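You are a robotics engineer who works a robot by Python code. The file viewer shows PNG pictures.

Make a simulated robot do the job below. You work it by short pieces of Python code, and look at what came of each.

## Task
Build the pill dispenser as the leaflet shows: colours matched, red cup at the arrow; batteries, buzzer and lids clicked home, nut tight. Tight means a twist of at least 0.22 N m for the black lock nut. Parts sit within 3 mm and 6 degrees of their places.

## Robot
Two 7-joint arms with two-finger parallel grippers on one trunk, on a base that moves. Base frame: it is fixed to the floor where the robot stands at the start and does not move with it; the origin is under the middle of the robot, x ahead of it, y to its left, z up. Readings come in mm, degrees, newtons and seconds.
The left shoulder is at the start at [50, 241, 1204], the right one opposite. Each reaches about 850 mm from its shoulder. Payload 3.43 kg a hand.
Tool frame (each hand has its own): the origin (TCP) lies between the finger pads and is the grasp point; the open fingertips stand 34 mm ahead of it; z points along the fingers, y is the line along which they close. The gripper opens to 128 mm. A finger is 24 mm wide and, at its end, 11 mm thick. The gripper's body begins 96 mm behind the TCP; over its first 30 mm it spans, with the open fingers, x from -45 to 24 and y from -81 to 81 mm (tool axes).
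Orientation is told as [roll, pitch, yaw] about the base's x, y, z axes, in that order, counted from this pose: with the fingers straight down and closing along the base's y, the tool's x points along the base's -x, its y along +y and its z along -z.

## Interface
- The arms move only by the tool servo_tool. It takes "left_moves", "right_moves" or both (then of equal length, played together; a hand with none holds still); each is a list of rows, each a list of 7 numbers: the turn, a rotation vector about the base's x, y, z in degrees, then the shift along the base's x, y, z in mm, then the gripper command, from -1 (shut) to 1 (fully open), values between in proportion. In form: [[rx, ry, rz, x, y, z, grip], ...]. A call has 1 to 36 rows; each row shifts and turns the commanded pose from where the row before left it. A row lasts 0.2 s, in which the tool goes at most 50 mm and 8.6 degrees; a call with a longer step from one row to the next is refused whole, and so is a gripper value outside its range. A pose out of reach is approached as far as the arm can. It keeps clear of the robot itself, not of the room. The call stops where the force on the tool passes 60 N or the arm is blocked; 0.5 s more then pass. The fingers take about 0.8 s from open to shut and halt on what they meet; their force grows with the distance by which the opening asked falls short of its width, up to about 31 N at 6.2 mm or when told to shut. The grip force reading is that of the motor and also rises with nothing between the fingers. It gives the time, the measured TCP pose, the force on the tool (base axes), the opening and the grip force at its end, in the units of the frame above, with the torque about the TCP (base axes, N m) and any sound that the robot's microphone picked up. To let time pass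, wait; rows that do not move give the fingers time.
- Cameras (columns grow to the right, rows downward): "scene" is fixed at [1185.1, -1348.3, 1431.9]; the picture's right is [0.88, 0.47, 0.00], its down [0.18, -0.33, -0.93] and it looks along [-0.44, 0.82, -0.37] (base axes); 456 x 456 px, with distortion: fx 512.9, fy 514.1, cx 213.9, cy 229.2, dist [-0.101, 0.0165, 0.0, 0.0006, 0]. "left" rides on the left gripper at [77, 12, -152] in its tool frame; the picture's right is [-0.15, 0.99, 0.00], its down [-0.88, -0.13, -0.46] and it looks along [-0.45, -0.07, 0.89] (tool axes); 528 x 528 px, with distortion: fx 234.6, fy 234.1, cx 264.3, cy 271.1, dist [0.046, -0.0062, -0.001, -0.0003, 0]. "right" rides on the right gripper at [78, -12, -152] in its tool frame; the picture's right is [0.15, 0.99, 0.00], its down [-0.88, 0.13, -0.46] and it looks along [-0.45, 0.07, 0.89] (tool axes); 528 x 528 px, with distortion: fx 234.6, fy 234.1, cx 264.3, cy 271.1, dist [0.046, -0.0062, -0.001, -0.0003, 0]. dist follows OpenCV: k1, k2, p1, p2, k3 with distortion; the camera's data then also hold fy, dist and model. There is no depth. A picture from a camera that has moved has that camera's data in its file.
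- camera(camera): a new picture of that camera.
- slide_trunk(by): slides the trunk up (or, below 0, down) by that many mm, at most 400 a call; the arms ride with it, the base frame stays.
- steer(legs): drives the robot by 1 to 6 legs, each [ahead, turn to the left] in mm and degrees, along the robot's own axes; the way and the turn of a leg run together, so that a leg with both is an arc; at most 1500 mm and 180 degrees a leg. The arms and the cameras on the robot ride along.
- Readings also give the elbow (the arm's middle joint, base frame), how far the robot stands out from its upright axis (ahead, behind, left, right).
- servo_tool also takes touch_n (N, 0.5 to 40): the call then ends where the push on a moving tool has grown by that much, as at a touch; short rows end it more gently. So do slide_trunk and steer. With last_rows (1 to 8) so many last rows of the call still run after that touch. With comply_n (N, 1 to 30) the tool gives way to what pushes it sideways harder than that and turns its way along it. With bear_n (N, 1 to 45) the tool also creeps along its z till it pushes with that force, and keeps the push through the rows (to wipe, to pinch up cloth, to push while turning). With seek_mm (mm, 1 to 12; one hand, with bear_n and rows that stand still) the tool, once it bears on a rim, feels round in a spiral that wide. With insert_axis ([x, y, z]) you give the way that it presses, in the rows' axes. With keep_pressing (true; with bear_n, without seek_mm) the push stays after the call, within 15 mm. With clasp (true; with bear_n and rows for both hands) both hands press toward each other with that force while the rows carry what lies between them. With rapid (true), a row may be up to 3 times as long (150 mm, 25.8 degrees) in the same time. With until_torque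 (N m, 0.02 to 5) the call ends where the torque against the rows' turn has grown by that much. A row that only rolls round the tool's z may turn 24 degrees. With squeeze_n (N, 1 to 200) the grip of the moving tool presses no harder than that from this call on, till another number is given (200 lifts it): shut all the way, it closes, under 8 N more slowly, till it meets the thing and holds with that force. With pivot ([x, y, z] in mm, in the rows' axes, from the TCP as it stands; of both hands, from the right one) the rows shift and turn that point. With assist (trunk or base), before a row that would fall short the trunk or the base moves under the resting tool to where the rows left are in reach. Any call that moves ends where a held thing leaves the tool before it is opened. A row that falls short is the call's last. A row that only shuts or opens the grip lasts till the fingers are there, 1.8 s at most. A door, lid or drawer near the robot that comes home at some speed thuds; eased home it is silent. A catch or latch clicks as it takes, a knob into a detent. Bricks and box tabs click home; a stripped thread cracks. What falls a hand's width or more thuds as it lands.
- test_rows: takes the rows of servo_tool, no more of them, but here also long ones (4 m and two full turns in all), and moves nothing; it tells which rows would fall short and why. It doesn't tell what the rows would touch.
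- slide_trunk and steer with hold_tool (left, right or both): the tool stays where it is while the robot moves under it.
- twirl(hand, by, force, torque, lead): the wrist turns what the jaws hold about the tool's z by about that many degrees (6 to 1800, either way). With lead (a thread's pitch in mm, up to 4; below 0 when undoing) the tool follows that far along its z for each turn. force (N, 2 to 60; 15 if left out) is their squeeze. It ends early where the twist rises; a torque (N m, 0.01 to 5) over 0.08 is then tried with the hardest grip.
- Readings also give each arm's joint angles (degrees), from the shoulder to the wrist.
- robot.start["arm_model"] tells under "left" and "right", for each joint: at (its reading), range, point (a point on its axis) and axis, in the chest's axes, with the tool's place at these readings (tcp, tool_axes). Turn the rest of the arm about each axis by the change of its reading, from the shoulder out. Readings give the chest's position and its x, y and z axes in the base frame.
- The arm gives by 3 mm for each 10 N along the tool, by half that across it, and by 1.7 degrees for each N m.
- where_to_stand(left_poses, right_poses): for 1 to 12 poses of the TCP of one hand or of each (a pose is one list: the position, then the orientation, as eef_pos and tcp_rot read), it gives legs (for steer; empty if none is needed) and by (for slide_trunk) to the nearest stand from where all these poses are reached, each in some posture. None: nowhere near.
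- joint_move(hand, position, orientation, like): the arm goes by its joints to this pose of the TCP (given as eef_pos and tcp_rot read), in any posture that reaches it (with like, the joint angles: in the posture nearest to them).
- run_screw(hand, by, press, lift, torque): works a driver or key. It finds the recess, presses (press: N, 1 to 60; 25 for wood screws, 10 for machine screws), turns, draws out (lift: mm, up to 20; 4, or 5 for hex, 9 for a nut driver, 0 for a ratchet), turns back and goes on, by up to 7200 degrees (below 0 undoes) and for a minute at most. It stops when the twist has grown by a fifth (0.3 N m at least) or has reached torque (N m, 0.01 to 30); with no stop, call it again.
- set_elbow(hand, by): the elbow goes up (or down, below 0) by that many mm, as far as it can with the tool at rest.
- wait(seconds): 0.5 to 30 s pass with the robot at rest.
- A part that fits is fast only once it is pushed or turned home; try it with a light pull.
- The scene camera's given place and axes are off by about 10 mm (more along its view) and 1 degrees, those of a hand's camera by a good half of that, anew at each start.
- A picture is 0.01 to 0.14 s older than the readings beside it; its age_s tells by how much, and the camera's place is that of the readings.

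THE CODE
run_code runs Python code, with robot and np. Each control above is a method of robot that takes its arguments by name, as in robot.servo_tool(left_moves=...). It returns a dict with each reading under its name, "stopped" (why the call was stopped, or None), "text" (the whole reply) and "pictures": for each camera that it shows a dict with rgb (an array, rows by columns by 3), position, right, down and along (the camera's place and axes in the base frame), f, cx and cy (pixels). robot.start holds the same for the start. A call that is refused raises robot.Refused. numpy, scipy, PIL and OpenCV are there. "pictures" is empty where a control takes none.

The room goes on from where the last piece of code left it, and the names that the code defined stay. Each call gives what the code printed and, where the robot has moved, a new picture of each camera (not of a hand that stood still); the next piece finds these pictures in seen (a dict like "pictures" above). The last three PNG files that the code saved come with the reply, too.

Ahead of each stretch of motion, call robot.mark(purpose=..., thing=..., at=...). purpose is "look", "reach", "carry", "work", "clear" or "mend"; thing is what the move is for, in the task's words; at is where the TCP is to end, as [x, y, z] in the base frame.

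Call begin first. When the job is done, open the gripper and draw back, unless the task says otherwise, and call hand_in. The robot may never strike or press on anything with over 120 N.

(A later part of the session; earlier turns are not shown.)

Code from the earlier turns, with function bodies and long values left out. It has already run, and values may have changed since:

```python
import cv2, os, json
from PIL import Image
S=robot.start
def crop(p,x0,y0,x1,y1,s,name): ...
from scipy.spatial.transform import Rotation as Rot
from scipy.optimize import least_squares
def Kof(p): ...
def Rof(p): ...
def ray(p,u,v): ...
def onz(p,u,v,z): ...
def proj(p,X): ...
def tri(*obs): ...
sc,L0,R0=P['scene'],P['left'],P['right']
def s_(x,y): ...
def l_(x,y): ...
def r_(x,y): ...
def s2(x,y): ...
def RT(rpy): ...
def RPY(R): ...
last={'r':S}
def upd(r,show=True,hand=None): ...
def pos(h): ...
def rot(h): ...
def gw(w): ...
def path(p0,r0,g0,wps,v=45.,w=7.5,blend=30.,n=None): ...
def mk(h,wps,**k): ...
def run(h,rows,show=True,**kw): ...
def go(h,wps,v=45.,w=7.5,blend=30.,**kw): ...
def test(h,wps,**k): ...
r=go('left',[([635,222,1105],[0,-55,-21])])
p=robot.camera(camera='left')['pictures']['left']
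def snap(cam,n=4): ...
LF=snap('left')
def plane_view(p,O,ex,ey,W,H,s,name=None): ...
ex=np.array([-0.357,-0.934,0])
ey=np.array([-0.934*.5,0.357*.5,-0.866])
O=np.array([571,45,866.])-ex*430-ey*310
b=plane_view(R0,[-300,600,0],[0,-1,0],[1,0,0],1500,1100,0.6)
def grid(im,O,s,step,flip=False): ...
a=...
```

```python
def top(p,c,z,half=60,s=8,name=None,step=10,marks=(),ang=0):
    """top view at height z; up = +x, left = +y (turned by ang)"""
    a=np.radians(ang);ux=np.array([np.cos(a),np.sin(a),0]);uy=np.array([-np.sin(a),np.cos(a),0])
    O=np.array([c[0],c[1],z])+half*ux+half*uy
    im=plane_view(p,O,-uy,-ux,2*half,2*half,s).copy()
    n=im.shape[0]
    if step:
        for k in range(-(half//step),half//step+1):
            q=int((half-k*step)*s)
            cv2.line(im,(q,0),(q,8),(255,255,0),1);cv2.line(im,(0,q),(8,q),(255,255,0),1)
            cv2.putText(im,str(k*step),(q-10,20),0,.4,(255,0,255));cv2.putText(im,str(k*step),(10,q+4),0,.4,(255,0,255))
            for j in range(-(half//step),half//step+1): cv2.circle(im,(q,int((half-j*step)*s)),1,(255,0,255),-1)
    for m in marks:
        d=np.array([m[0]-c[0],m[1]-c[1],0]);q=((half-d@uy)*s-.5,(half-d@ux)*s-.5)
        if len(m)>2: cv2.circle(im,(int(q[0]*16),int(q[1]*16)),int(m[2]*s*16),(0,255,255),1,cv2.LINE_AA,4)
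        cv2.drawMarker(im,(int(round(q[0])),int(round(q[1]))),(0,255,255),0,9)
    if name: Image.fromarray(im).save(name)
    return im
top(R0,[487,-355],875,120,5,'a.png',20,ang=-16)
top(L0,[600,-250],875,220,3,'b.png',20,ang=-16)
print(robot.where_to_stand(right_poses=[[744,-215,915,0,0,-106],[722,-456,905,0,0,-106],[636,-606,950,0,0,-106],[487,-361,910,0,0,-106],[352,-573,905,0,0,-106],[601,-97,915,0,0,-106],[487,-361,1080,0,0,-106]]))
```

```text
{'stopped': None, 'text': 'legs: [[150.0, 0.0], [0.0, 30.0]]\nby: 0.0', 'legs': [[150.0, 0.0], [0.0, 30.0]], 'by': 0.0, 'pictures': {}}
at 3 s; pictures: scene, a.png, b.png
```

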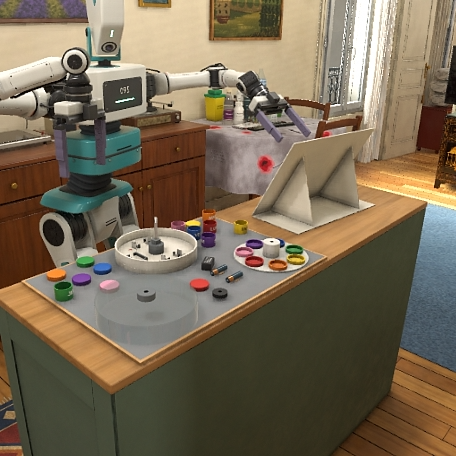

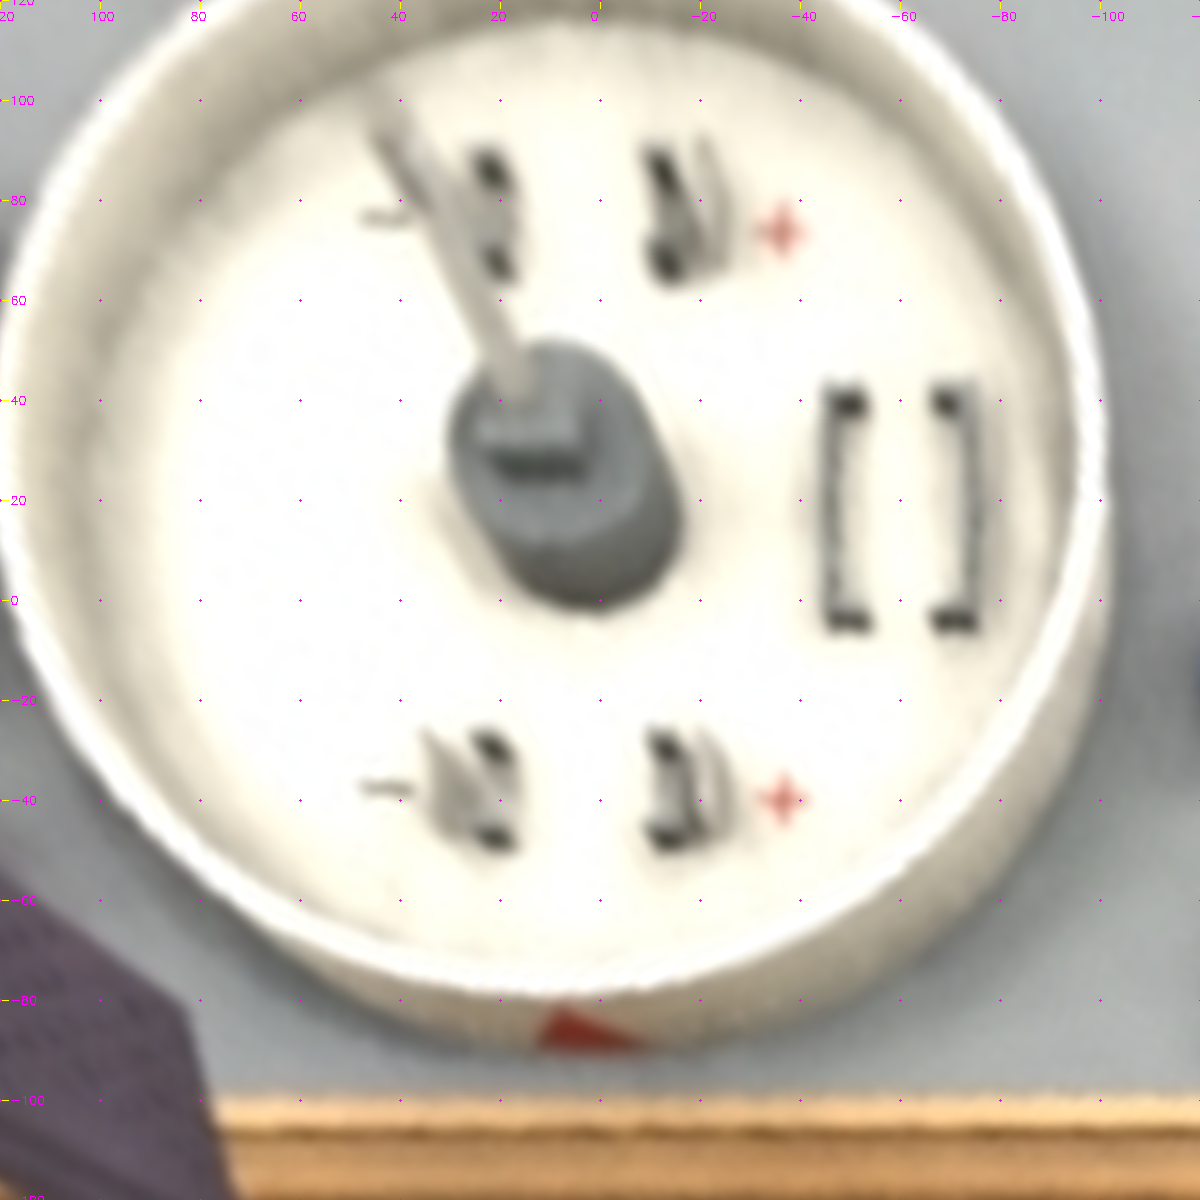

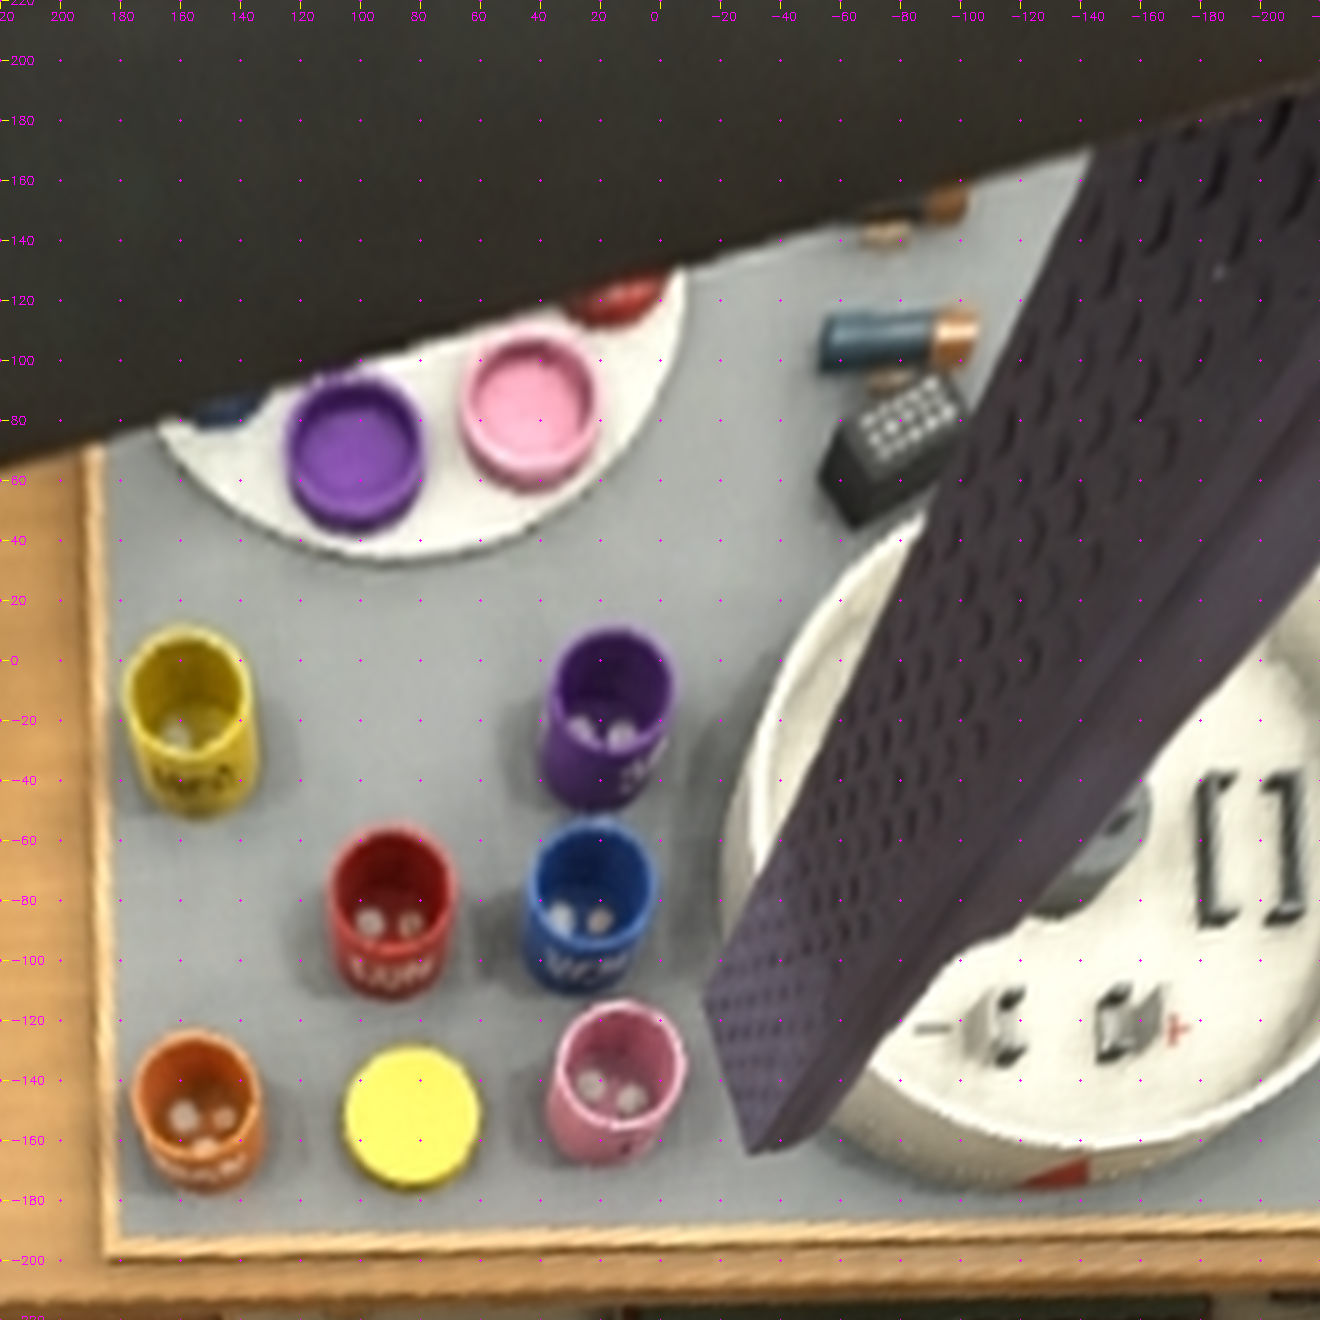

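```python
R0=dict(R0);R0['tcp']=np.array(S['right_eef_pos']);R0['rpy']=np.array(S['right_tcp_rot'])
R0b=snap('right')
robot.mark(purpose='clear',thing='leaflet',at=[300,250,1130])
go('left',[([300,250,1130],[0,0,-50])])
robot.mark(purpose='reach',thing='batteries',at=[395,-499,1105])
r=upd(robot.steer(legs=[[205,-16]]))
print(r['text'])
```

```text
left pos [300.6, 247.5, 1129.5] rot [-0.2, 0.0, -49.9] F [-0.4, 1.1, 0.9] T [0.0, 0.0, 0.02] w 128.0 gf 0.0
t 5.4 stopped: None | left joints allow a turn about the tool's z of: [10.0, -350.0]
left pos [512.6, 152.3, 1129.1] rot [-0.1, 0.0, -63.2] F [0.1, 0.1, 0.2] T [0.01, -0.01, 0.0] w 128.0 gf 0.1
right pos [377.6, -480.4, 1104.1] rot [0.1, 0.1, -13.4] F [0.5, -0.1, -0.1] T [-0.01, -0.01, 0.01] w 128.0 gf 0.2
t 11.1 stopped: stopped in leg 1: the robot was blocked (the scanner: something stands in the base's way); the commanded pose is now the measured one | stops so far: 1 / stopped in leg 1: the robot was blocked (the scanner: something stands in the base's way); the commanded pose is now the measured one
time_s: 11.1
left_eef_pos: [512.6, 152.3, 1129.1]
left_tcp_rot: [-0.1, 0.0, -63.2]
left_wrist_force: [0.1, 0.1, 0.2]
left_torque: [0.01, -0.01, 0.0]
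left_grip_width: 128.0
left_finger_force: 0.1
left_joint angles: [122.2, 64.3, -89.1, 129.2, -59.5, 103.6, -161.1]
left_elbow: [457.5, 436.2, 1288.0]
right_eef_pos: [377.6, -480.4, 1104.1]
right_tcp_rot: [0.1, 0.1, -13.4]
right_wrist_force: [0.5, -0.1, -0.1]
right_torque: [-0.01, -0.01, 0.01]
right_grip_width: 128.0
right_finger_force: 0.2
right_joint angles: [-3.8, 96.2, 28.1, 120.6, -71.6, 107.2, -144.8]
right_elbow: [107.2, -566.7, 1245.9]
trunk travel left (down, up): [-375.0, 26.0]
robot x, y, heading: [164.0, -18.6, -13.5]
stands out: [370.0, 280.0, 571.0, 613.0]
chest position: [164.8, -19.1, 1204.2]
chest axes: [[0.9725, -0.2329, 0.0], [0.2329, 0.9725, 0.0], [0.0, 0.0, 1.0]]
stops so far: 1
stopped in leg 1: the robot was blocked (the scanner: something stands in the base's way); the commanded pose is now the measured one
at 11 s; pictures: scene, right, left
```

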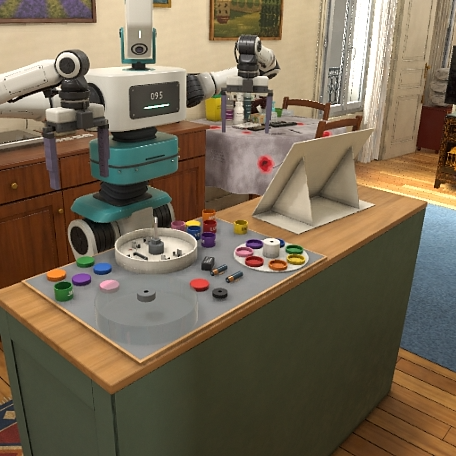

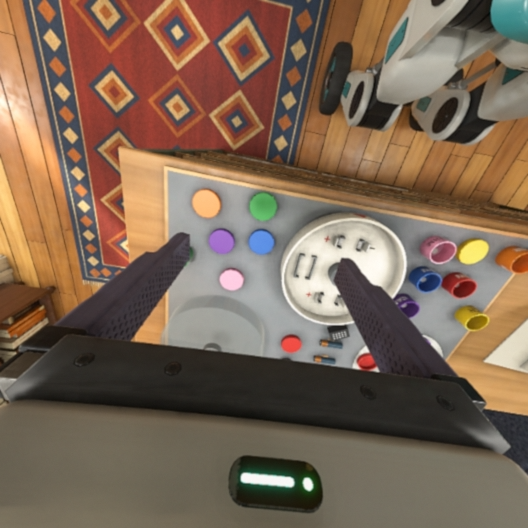

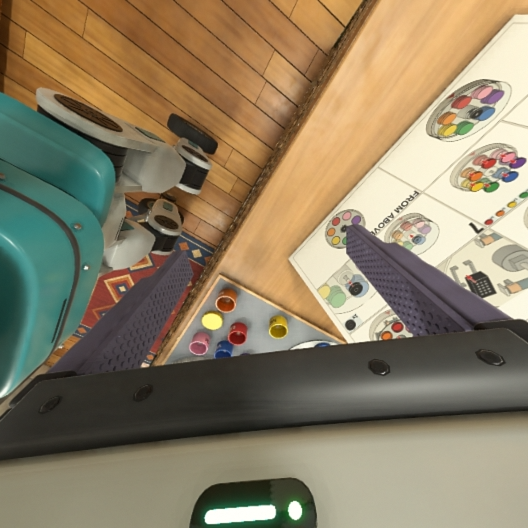

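```python
R1=snap('right');L1=snap('left');SC=snap('scene',8)
def test(h,wps):
    rows=[];p0=pos(h);r0=Rot.from_euler('xyz',rot(h),degrees=True)
    for wp in wps:
        r1=Rot.from_euler('xyz',wp[1],degrees=True)
        rows.append([*map(float,np.degrees((r1*r0.inv()).as_rotvec())),*map(float,np.array(wp[0])-p0),1.0]);p0=np.array(wp[0]);r0=r1
    print(wps[-1],robot.test_rows(**{h+'_moves':rows})['text'])
for q in ([750,-215,915],[728,-456,905],[720,-372,905],[640,-606,950],[750,-215,1060]):
    test('right',[([550,-400,1050],[0,0,-106]),(q,[0,0,-106])])
test('right',[([550,-400,1050],[0,0,-106]),([750,-215,915],[0,0,-196])])
top(R1,[600,-380],878,260,2.5,'a.png',20,ang=-16)
top(SC,[600,-380],878,260,2.5,'b.png',20,ang=-16)
```

```text
([750, -215, 915], [0, 0, -106]) right hand would fall short: row 2 (row 2: joint 1, 2 at its end (1 is at the shoulder); short by 193.0 mm and 0.0 degrees; another posture of the arm reaches the last pose; with assist the robot looks for a place from which the rows are in reach)
([728, -456, 905], [0, 0, -106]) right hand would fall short: row 2 (row 2: joint 1, 2 at its end (1 is at the shoulder); short by 106.0 mm and 0.0 degrees; another posture of the arm reaches the last pose; with assist the robot looks for a place from which the rows are in reach)
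([720, -372, 905], [0, 0, -106]) right hand would fall short: row 2 (row 2: joint 1, 2 at its end (1 is at the shoulder); short by 108.0 mm and 0.0 degrees; another posture of the arm reaches the last pose; with assist the robot looks for a place from which the rows are in reach)
([640, -606, 950], [0, 0, -106]) right hand would fall short: row 2 (row 2: joint 1, 2 at its end (1 is at the shoulder); short by 29.0 mm and 0.0 degrees; another posture of the arm reaches the last pose; with assist the robot looks for a place from which the rows are in reach)
([750, -215, 1060], [0, 0, -106]) right hand would fall short: row 2 (row 2: joint 1, 2 at its end (1 is at the shoulder); short by 166.0 mm and 0.0 degrees; another posture of the arm reaches the last pose; with assist the robot looks for a place from which the rows are in reach)
([750, -215, 915], [0, 0, -196]) right hand would fall short: row 2 (row 2: joint 1, 2 at its end (1 is at the shoulder); short by 195.0 mm and 57.0 degrees; another posture of the arm reaches the last pose; with assist the robot looks for a place from which the rows are in reach)
at 11 s; pictures: scene, a.png, b.png
```

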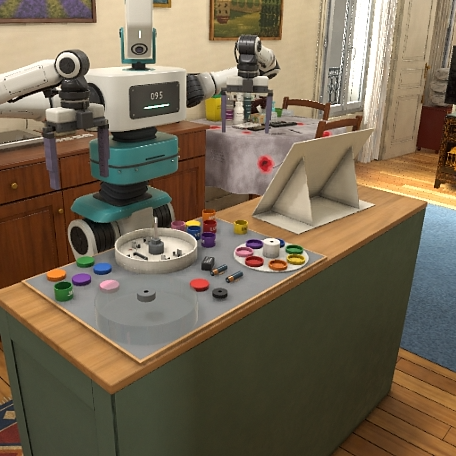

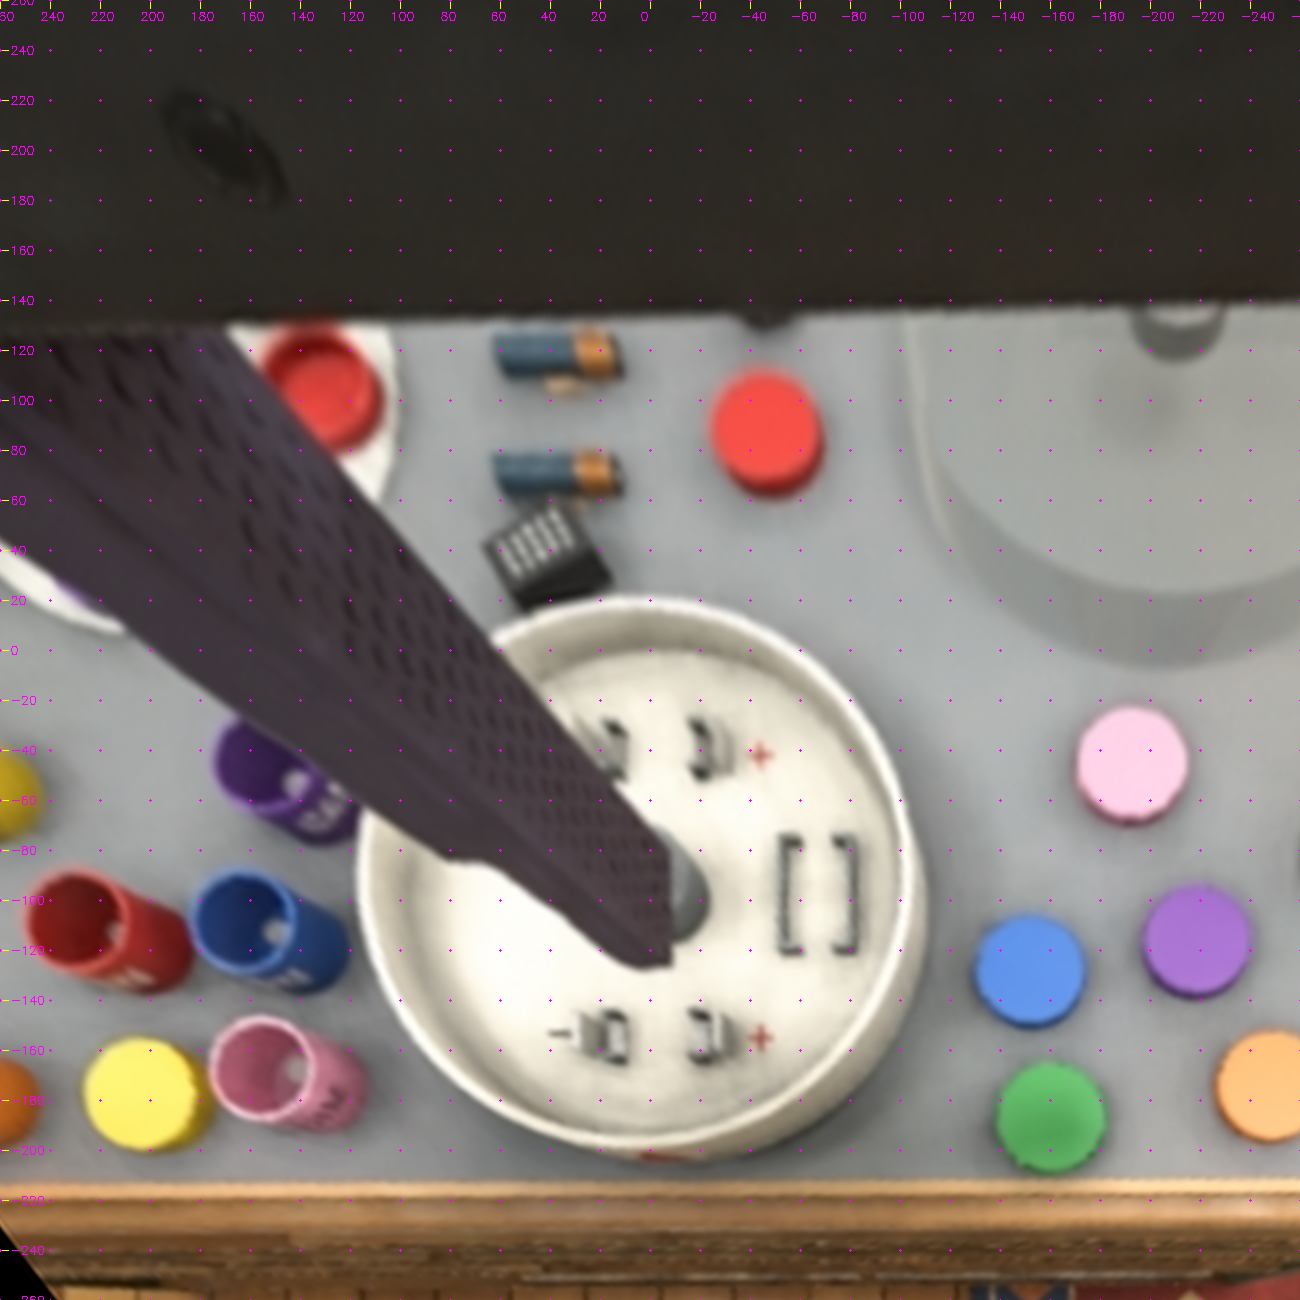

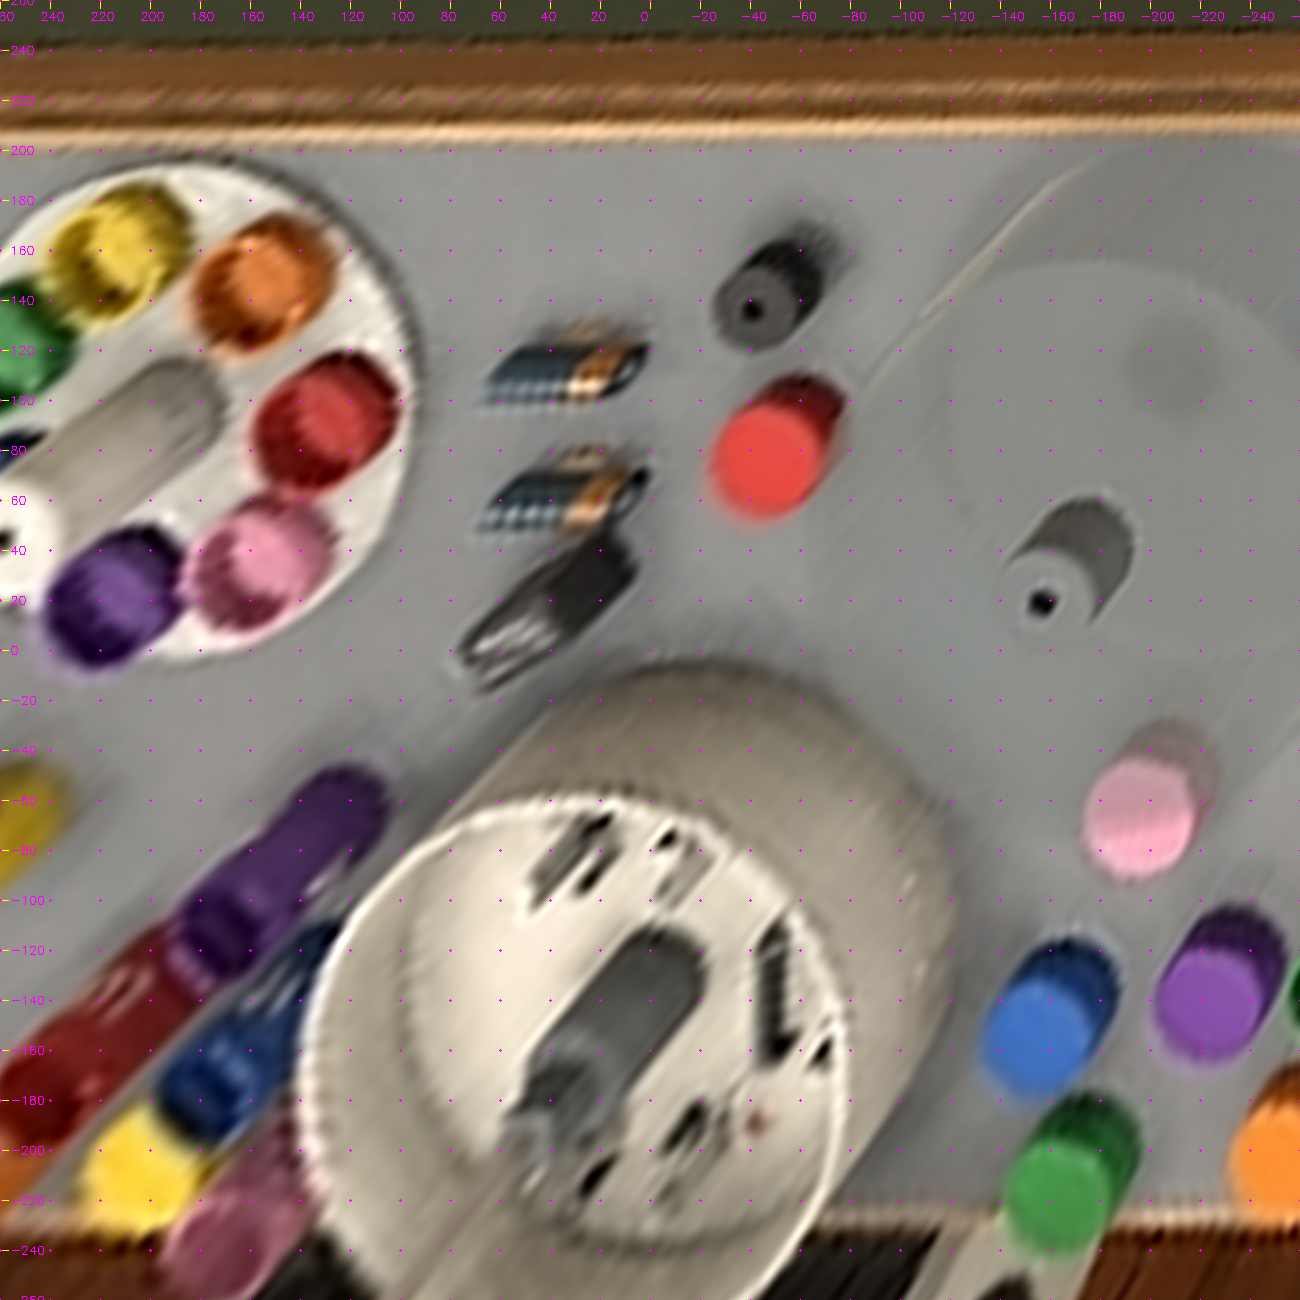

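```python
AM=S['arm_model']
def fk(h,q,r=None):
    r=r or last['r'];m=AM[h];R=np.eye(3);t=np.zeros(3);pts=[]
    for i in range(7):
        p=np.array(m['point'][i]);a=np.array(m['axis'][i]);pts.append(R@p+t)
        Ri=Rot.from_rotvec(np.radians(q[i]-m['at'][i])*a/np.linalg.norm(a)).as_matrix()
        t=R@(p-Ri@p)+t;R=R@Ri
    C=np.array(r['chest axes']).T;c=np.array(r['chest position'])
    return C@(R@np.array(m['tcp'])+t)+c, C@R@np.array(m['tool_axes']).T, [C@p+c for p in pts]
q0=np.array(last['r']['right_joint angles'])
p_,R_,pts=fk('right',q0);print(p_,RPY(R_),pts[3],pts[1],pts[5])
def ik(h,p,rpy,q,ez=None):
    lo,hi=np.array(AM[h]['range']).T
    def f(x):
        P_,R_,pts=fk(h,x)
        return np.r_[P_-p,5*np.degrees(Rot.from_matrix(R_@RT(rpy).T).as_rotvec()),0.02*(pts[3][2]-ez) if ez else 0,1e-3*(x-q)]
    s=least_squares(f,np.clip(q,lo+1,hi-1),bounds=(lo,hi));return s.x,np.linalg.norm(s.fun[:6])
for p,y in (([680,-360,1040],-106),([750,-215,915],-106),([728,-456,905],-106),([500,-355,905],-106),([360,-570,905],-106),([490,-70,915],-106)):
    q,e=ik('right',np.array(p),[0,0,y],np.array([80,30,60,60,60,90,-90.]),1220);print(p,q,round(e,2),fk('right',q)[2][3])
    q,e=ik('right',np.array(p),[0,0,y],np.array([80,30,90,60,-60,90,-90.]),1220);print(p,q,round(e,2),fk('right',q)[2][3])
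```

```text
[ 377.26 -480.92 1104.89] [  0.07  -0.04 -13.49] [ 105.62 -568.76 1245.83] [ 157.27 -265.21 1204.2 ] [ 377.04 -481.2  1340.89]
[680, -360, 1040] [  78.92  -23.     47.03   55.33  122.54  115.   -108.82] 21.09 [ 462.76 -227.69 1161.65]
[680, -360, 1040] [ 123.52  -23.    145.35   64.96   42.99   72.84 -106.32] 0.08 [ 426.93 -215.99 1350.49]
[750, -215, 915] [ 83.65 -18.47  14.02   2.   164.    87.22 -69.44] 10.39 [ 466.9  -243.09 1190.8 ]
[750, -215, 915] [ 83.65 -18.47  14.02   2.   164.    87.22 -69.44] 10.39 [ 466.9  -243.09 1190.8 ]
[728, -456, 905] [ 93.9   -1.43 147.    23.99  34.55  73.86 -99.4 ] 0.02 [ 458.66 -340.64 1208.49]
[728, -456, 905] [ 93.9   -1.43 147.    23.99  34.55  73.86 -99.4 ] 0.02 [ 458.66 -340.64 1208.49]
[500, -355, 905] [  18.66  -23.     16.01  115.16  147.29  115.   -116.13] 68.18 [ 291.53 -178.04  937.9 ]
[500, -355, 905] [ 123.31  -23.    147.    110.19   68.61   49.59 -149.89] 47.37 [ 427.57 -215.69 1349.2 ]
[360, -570, 905] [  50.     -8.77   65.81  111.63  123.82  115.   -172.  ] 15.01 [ 399.58 -293.2  1011.72]
[360, -570, 905] [ 130.69   12.67  137.03  112.67   50.83   32.09 -172.  ] 0.1 [ 368.5  -399.44 1388.34]
[490, -70, 915] [ 79.25 -23.   147.     2.    42.28 102.21 -65.01] 219.57 [ 456.87 -222.7  1133.65]
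[490, -70, 915] [ 79.25 -23.   147.     2.    42.28 102.21 -65.01] 219.57 [ 456.87 -222.7  1133.65]
at 11 s; pictures: none, as the robot has not moved
```

```python
rng=np.random.default_rng(0)
for p,y in (([680,-360,1040],-106),([750,-215,915],-106),([728,-456,905],-106),([500,-355,905],-106),([360,-570,905],-106),([490,-70,915],-106)):
    out=[]
    for seed in ([90,30,-80,60,-70,90,-90],[90,50,-60,90,-90,90,-30],[90,30,60,60,-70,90,-90],[100,30,-80,60,70,90,90],[60,50,-30,100,-120,90,-30]):
        q,e=ik('right',np.array(p),[0,0,y],np.array(seed,float),1220)
        if e<3 and not any(np.abs(q-o).max()<5 for o in out): out.append(q);print(p,q,round(e,2),fk('right',q)[2][3])
```

```text
[680, -360, 1040] [ 92.51  28.37 -80.15  64.98 -92.69 100.94 -50.91] 0.0 [ 401.05 -457.21 1220.02]
[750, -215, 915] [  95.33   -6.32 -130.3    32.21  -51.42   74.37  -56.37] 0.0 [ 466.71 -288.56 1219.79]
[728, -456, 905] [  93.9    11.56 -147.     23.99  -35.26   73.95  -85.44] 0.02 [ 443.28 -386.57 1208.23]
[500, -355, 905] [  96.89   55.84 -110.56  115.41  -92.91   74.94  -28.2 ] 0.0 [ 283.89 -548.52 1219.96]
[360, -570, 905] [ 59.19  97.51 -74.17 112.69 -92.17  74.91 -71.44] 0.0 [  69.95 -562.99 1219.86]
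[360, -570, 905] [-66.    81.21  56.79 112.69 -96.99  82.68 -72.07] 0.01 [  62.28 -560.19 1181.67]
[490, -70, 915] [  93.77    7.96 -103.26  108.4   -90.46   76.74   12.6 ] 0.0 [ 452.68 -360.21 1219.99]
at 11 s; pictures: none, as the robot has not moved
```

```python
tgt=np.array([700,-365,1040.])
for ez in (1230,1260):
    q1,e=ik('right',tgt,[0,0,-105],np.array([92,28,-80,65,-92,100,-51.]),ez);print(q1,e)
    for s in np.linspace(0,1,11):
        p_,R_,pts=fk('right',q0+(q1-q0)*s);print('  ',p_,RPY(R_),pts[3])
```

```text
[ 94.69  24.59 -84.12  56.44 -90.77  98.88 -56.44] 7.292246130004851e-06
   [ 377.26 -480.92 1104.89] [  0.07  -0.04 -13.49] [ 105.62 -568.76 1245.83]
   [ 392.3  -497.88 1085.04] [  8.56   1.31 -29.19] [ 103.52 -571.23 1206.85]
   [ 414.55 -504.32 1059.93] [ 15.21   6.57 -41.96] [ 115.51 -571.14 1169.43]
   [ 444.72 -498.85 1033.65] [ 18.68  13.9  -51.9 ] [ 140.51 -568.23 1137.57]
   [ 481.35 -481.9  1010.3 ] [ 18.52  21.25 -60.01] [ 176.25 -562.17 1114.77]
   [ 521.42 -456.01  992.94] [ 14.9   26.77 -67.55] [ 219.46 -552.54 1103.61]
   [ 561.6  -425.57  983.1 ] [  8.75  28.92 -75.27] [ 266.28 -538.93 1105.52]
   [ 599.6 -396.2  981.3] [  2.07  26.82 -82.97] [ 312.61 -521.02 1120.69]
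   [ 634.85 -373.71  988.26] [ -2.72  20.51 -90.11] [ 354.55 -498.6  1148.05]
   [ 668.1  -362.66 1006.3 ] [ -3.8   10.99 -97.  ] [ 388.72 -471.66 1185.47]
   [ 700. -365. 1040.] [   0.   -0. -105.] [ 412.6  -440.38 1229.99]
[101.69  24.4  -99.18  56.44 -78.78  92.33 -57.04] 1.3534540010694257e-05
   [ 377.26 -480.92 1104.89] [  0.07  -0.04 -13.49] [ 105.62 -568.76 1245.83]
   [ 392.13 -492.13 1081.91] [  9.66   2.35 -28.73] [ 103.7  -571.26 1206.5 ]
   [ 415.7  -491.85 1055.11] [ 16.96   8.74 -40.64] [ 116.8  -571.26 1169.03]
   [ 447.59 -479.28 1028.69] [ 20.71  17.07 -49.54] [ 143.6  -568.47 1137.92]
   [ 485.27 -455.65 1006.35] [ 20.44  25.18 -56.77] [ 181.39 -562.46 1116.99]
   [ 524.97 -424.52  990.25] [ 16.15  31.09 -63.97] [ 226.37 -552.79 1108.97]
   [ 563.38 -391.52  980.95] [  8.84  33.14 -72.06] [ 274.11 -539.01 1115.18]
   [ 599.   -363.53  978.46] [  1.03  30.3  -80.51] [ 320.05 -520.79 1135.46]
   [ 632.62 -347.26  984.11] [ -4.26  22.79 -88.38] [ 359.96 -497.95 1168.27]
   [ 666.09 -347.44 1002.15] [ -4.99  11.95 -95.99] [ 390.41 -470.5  1210.92]
   [ 700. -365. 1040.] [   0.   -0. -105.] [ 408.95 -438.68 1259.95]
at 11 s; pictures: none, as the robot has not moved
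```

```python
def lowpts(p_,R_):
    return np.array([p_+R_@np.array([x,y,34]) for x in(-12,12) for y in(-75,75)])
for tgt,yaw,ez in (([600,-420,1110],-90,1240),([560,-450,1110],-80,1240),([650,-390,1100],-105,1240),([620,-420,1120],-105,1250),([520,-470,1110],-70,1235)):
    q1,e=ik('right',np.array(tgt,float),[0,0,yaw],np.array([92,28,-80,65,-92,100,-51.]),ez)
    pp=[fk('right',q0+(q1-q0)*s) for s in np.linspace(0,1,21)]
    lo=np.vstack([lowpts(a,b) for a,b,c in pp]);tc=np.array([a for a,b,c in pp])
    print(tgt,q1,round(e,2),'lowest tip',lo[lo[:,2].argmin()],'lowest tcp',tc[:,2].min().round(),'to spindle top',np.linalg.norm(lo-[497,-358,981],axis=1).min().round())
```

```text
[600, -420, 1110] [ 97.52  44.43 -75.28  80.98 -87.62 110.54 -65.77] 0.0 lowest tip [ 412.25 -510.46  998.24] lowest tcp 1049.0 to spindle top 87.0
[560, -450, 1110] [ 98.98  53.38 -76.92  88.42 -84.89 110.36 -76.88] 0.0 lowest tip [ 408.01 -517.13 1009.05] lowest tcp 1059.0 to spindle top 91.0
[650, -390, 1100] [ 96.61  33.85 -75.69  69.13 -91.23 108.75 -52.68] 0.0 lowest tip [ 431.69 -492.67  980.86] lowest tcp 1030.0 to spindle top 52.0
[620, -420, 1120] [ 99.57  40.5  -76.85  74.11 -88.08 110.57 -53.66] 0.0 lowest tip [ 417.77 -502.63  996.5 ] lowest tcp 1046.0 to spindle top 78.0
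[520, -470, 1110] [ 99.    61.26 -76.03  95.45 -83.21 111.27 -87.45] 0.0 lowest tip [ 392.49 -532.96 1020.54] lowest tcp 1069.0 to spindle top 93.0
at 11 s; pictures: none, as the robot has not moved
```

```python
robot.mark(purpose='reach',thing='batteries',at=[600,-420,1110])
r=upd(robot.joint_move(hand='right',position=[600,-420,1110],orientation=[0,0,-90],like=[97.5,44.4,-75.3,81,-87.6,110.5,-65.8]),hand='right')
print(r['right_joint angles'],r['right_elbow'],r['chest position'])
R2=snap('right')
crop(R2,0,0,528,380,3,'a.png')
for q in ([750,-215,915],[728,-456,905],[720,-372,905],[640,-606,950],[750,-215,1060]):
    test('right',[(q,[0,0,-106])])
```

```text
right pos [599.2, -419.6, 1109.8] rot [-0.2, -0.1, -89.9] F [-0.4, 0.8, -0.3] T [0.04, 0.0, 0.03] w 128.0 gf 0.0
t 15.0 stopped: None | stops so far: 1
[96.3, 43.9, -73.2, 80.7, -88.8, 111.8, -65.8] [335.9, -516.5, 1235.8] [164.7, -19.1, 1203.9]
([750, -215, 915], [0, 0, -106]) every row is in reach
([728, -456, 905], [0, 0, -106]) every row is in reach
([720, -372, 905], [0, 0, -106]) every row is in reach
([640, -606, 950], [0, 0, -106]) every row is in reach
([750, -215, 1060], [0, 0, -106]) every row is in reach
at 15 s; pictures: scene, right, a.png
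```

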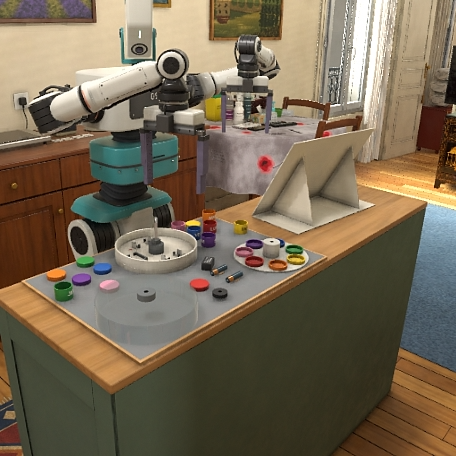

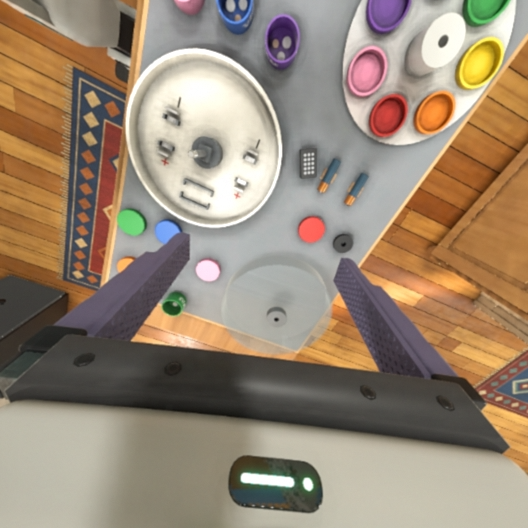

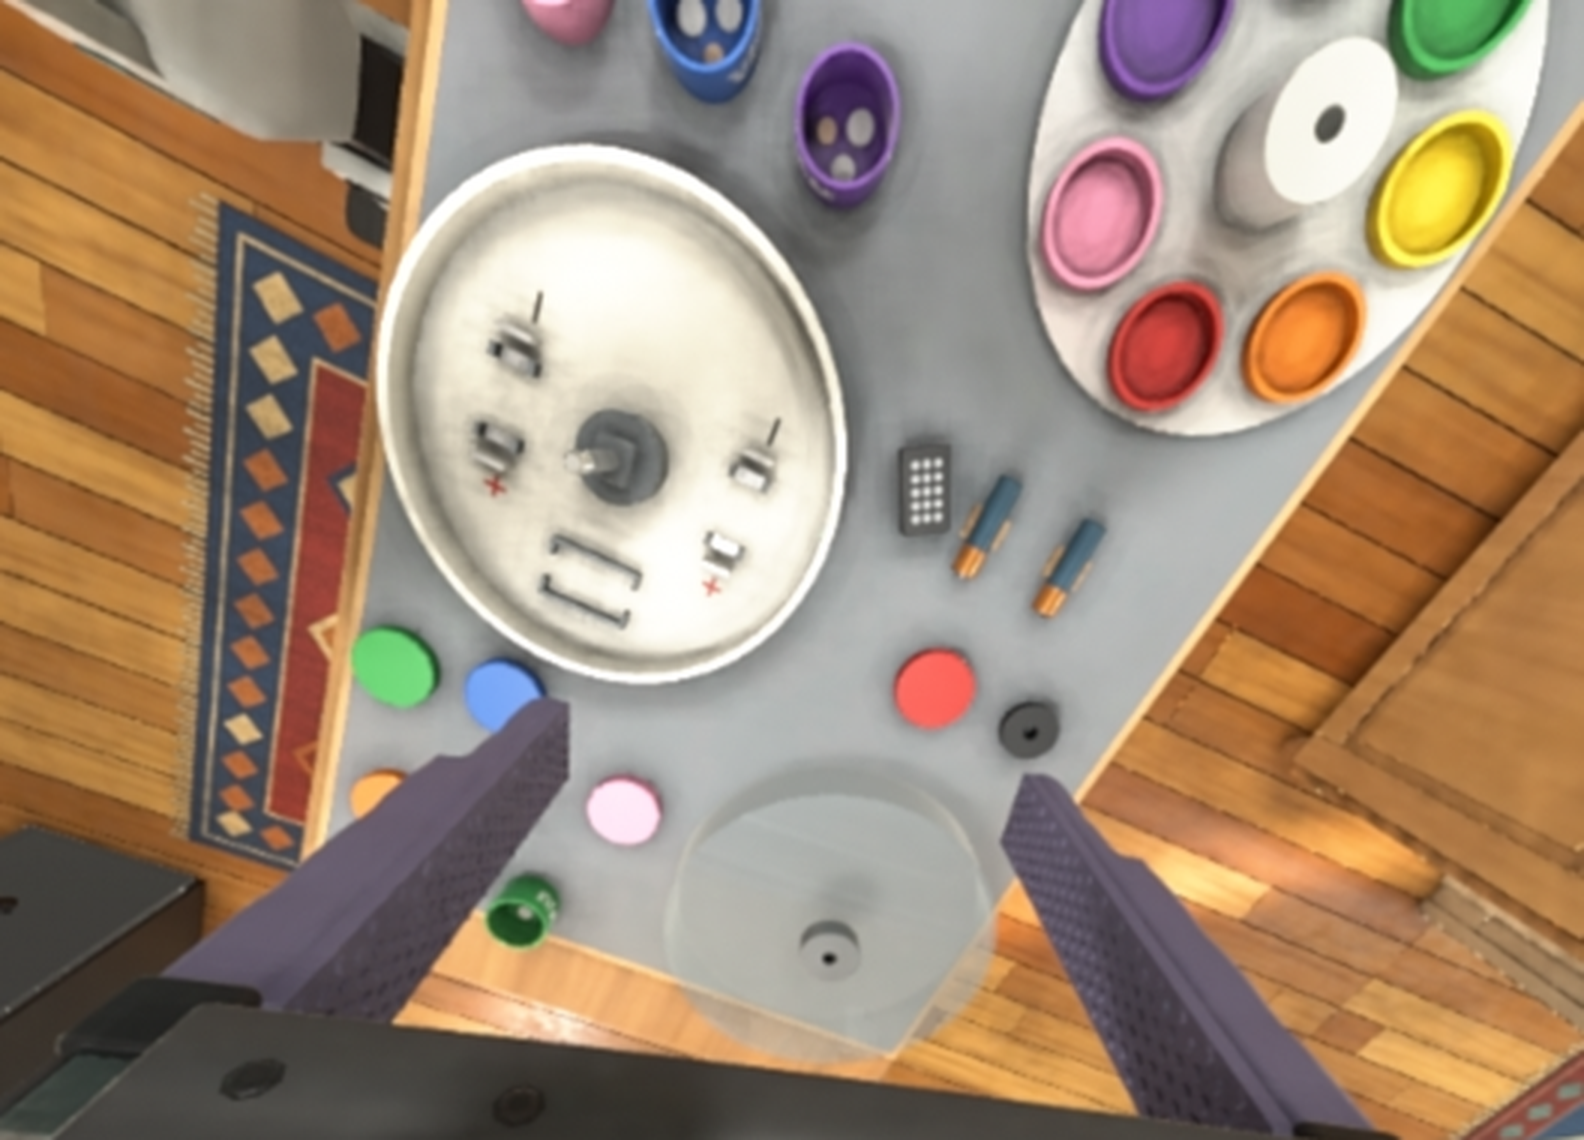

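```python
top(R2,[690,-365],878,70,8,'a.png',10,ang=-15)
top(R2,[500,-355],875,100,6,'b.png',10,ang=-15)
a=Image.fromarray(R2['rgb']).crop((140,220,220,300)).resize((800,800),Image.BICUBIC)
b=Image.fromarray(R2['rgb']).crop((315,245,395,325)).resize((800,800),Image.BICUBIC)
Image.fromarray(np.hstack([a,b])).save('c.png')
```

```text
at 15 s; pictures: a.png, b.png, c.png
```

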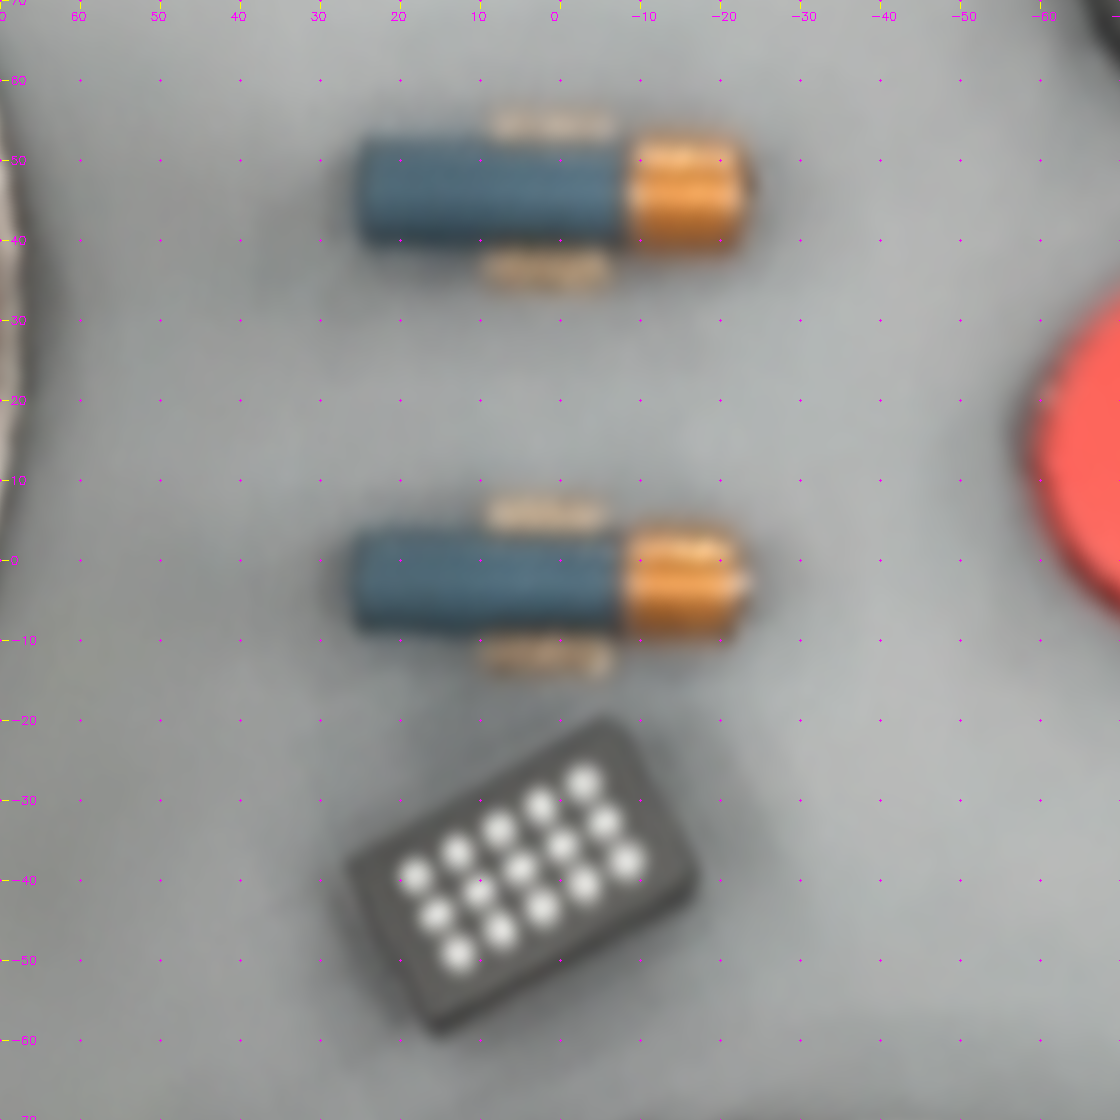

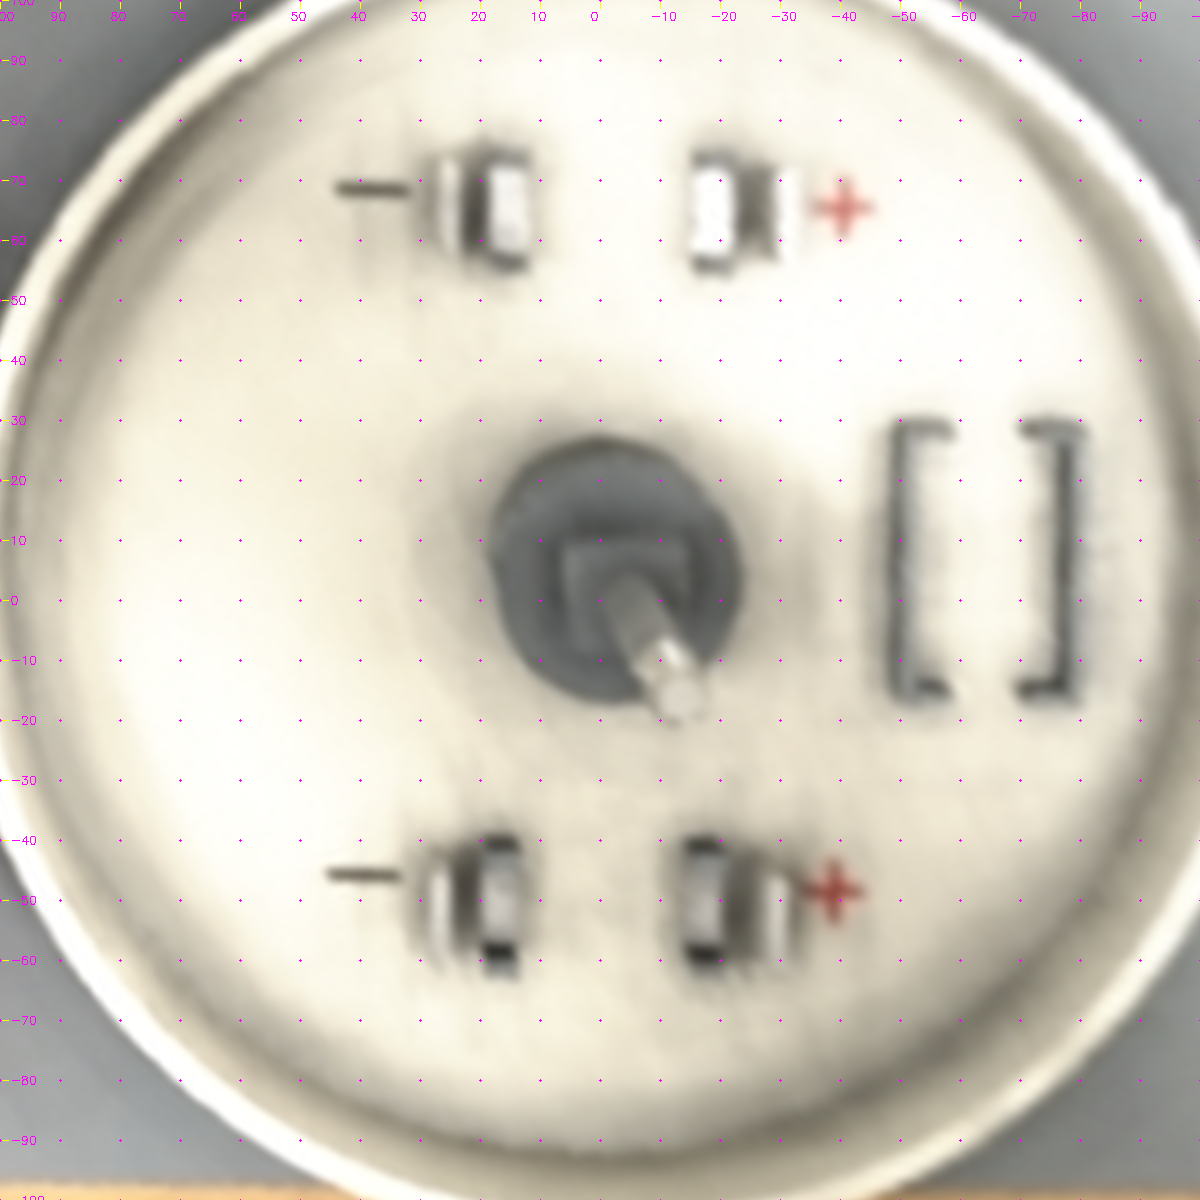

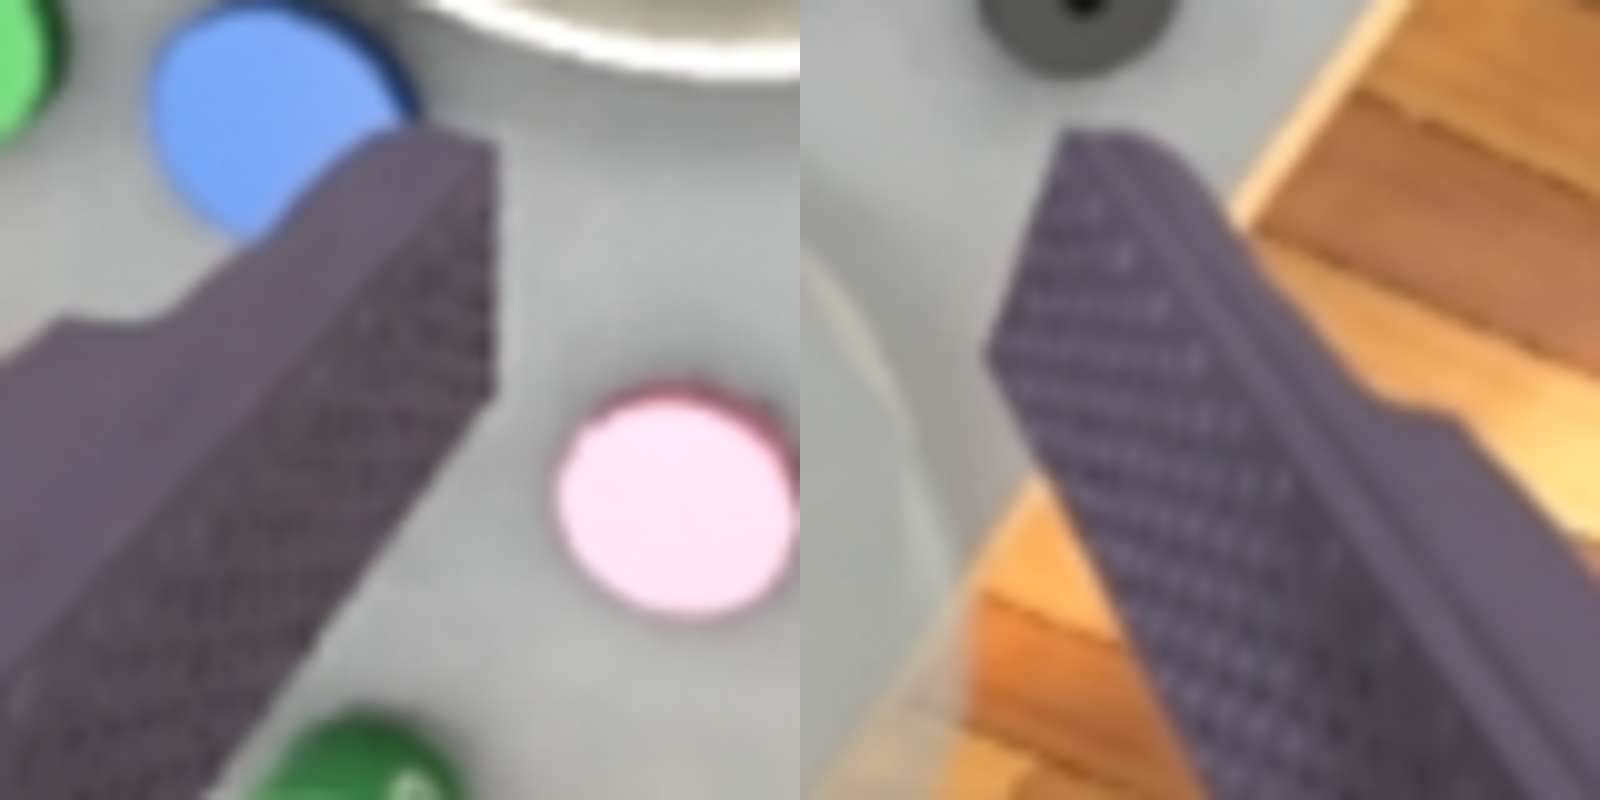

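```python
robot.mark(purpose='reach',thing='battery',at=[735,-376,965])
r=go('right',[([735,-376,1000],[0,0,-105],gw(26)),([735,-376,965],[0,0,-105],gw(26))])
print(r['right_joint angles'],r['right_elbow'],r['chest position'])
R3=snap('right')
crop(R3,0,0,528,380,3,'a.png')
crop(R3,200,190,320,310,9,'b.png')
```

```text
right pos [735.1, -376.6, 966.2] rot [0.1, 0.2, -104.9] F [0.4, 0.7, -0.6] T [-0.01, 0.01, 0.01] w 25.9 gf 0.1
t 16.8 stopped: None | right joints allow a turn about the tool's z of: [240.0, -100.0] / stops so far: 1
[88.6, 16.5, -86.5, 38.7, -93.0, 90.7, -66.4] [434.2, -401.7, 1197.7] [164.3, -18.8, 1203.8]
at 17 s; pictures: scene, right, a.png, b.png
```

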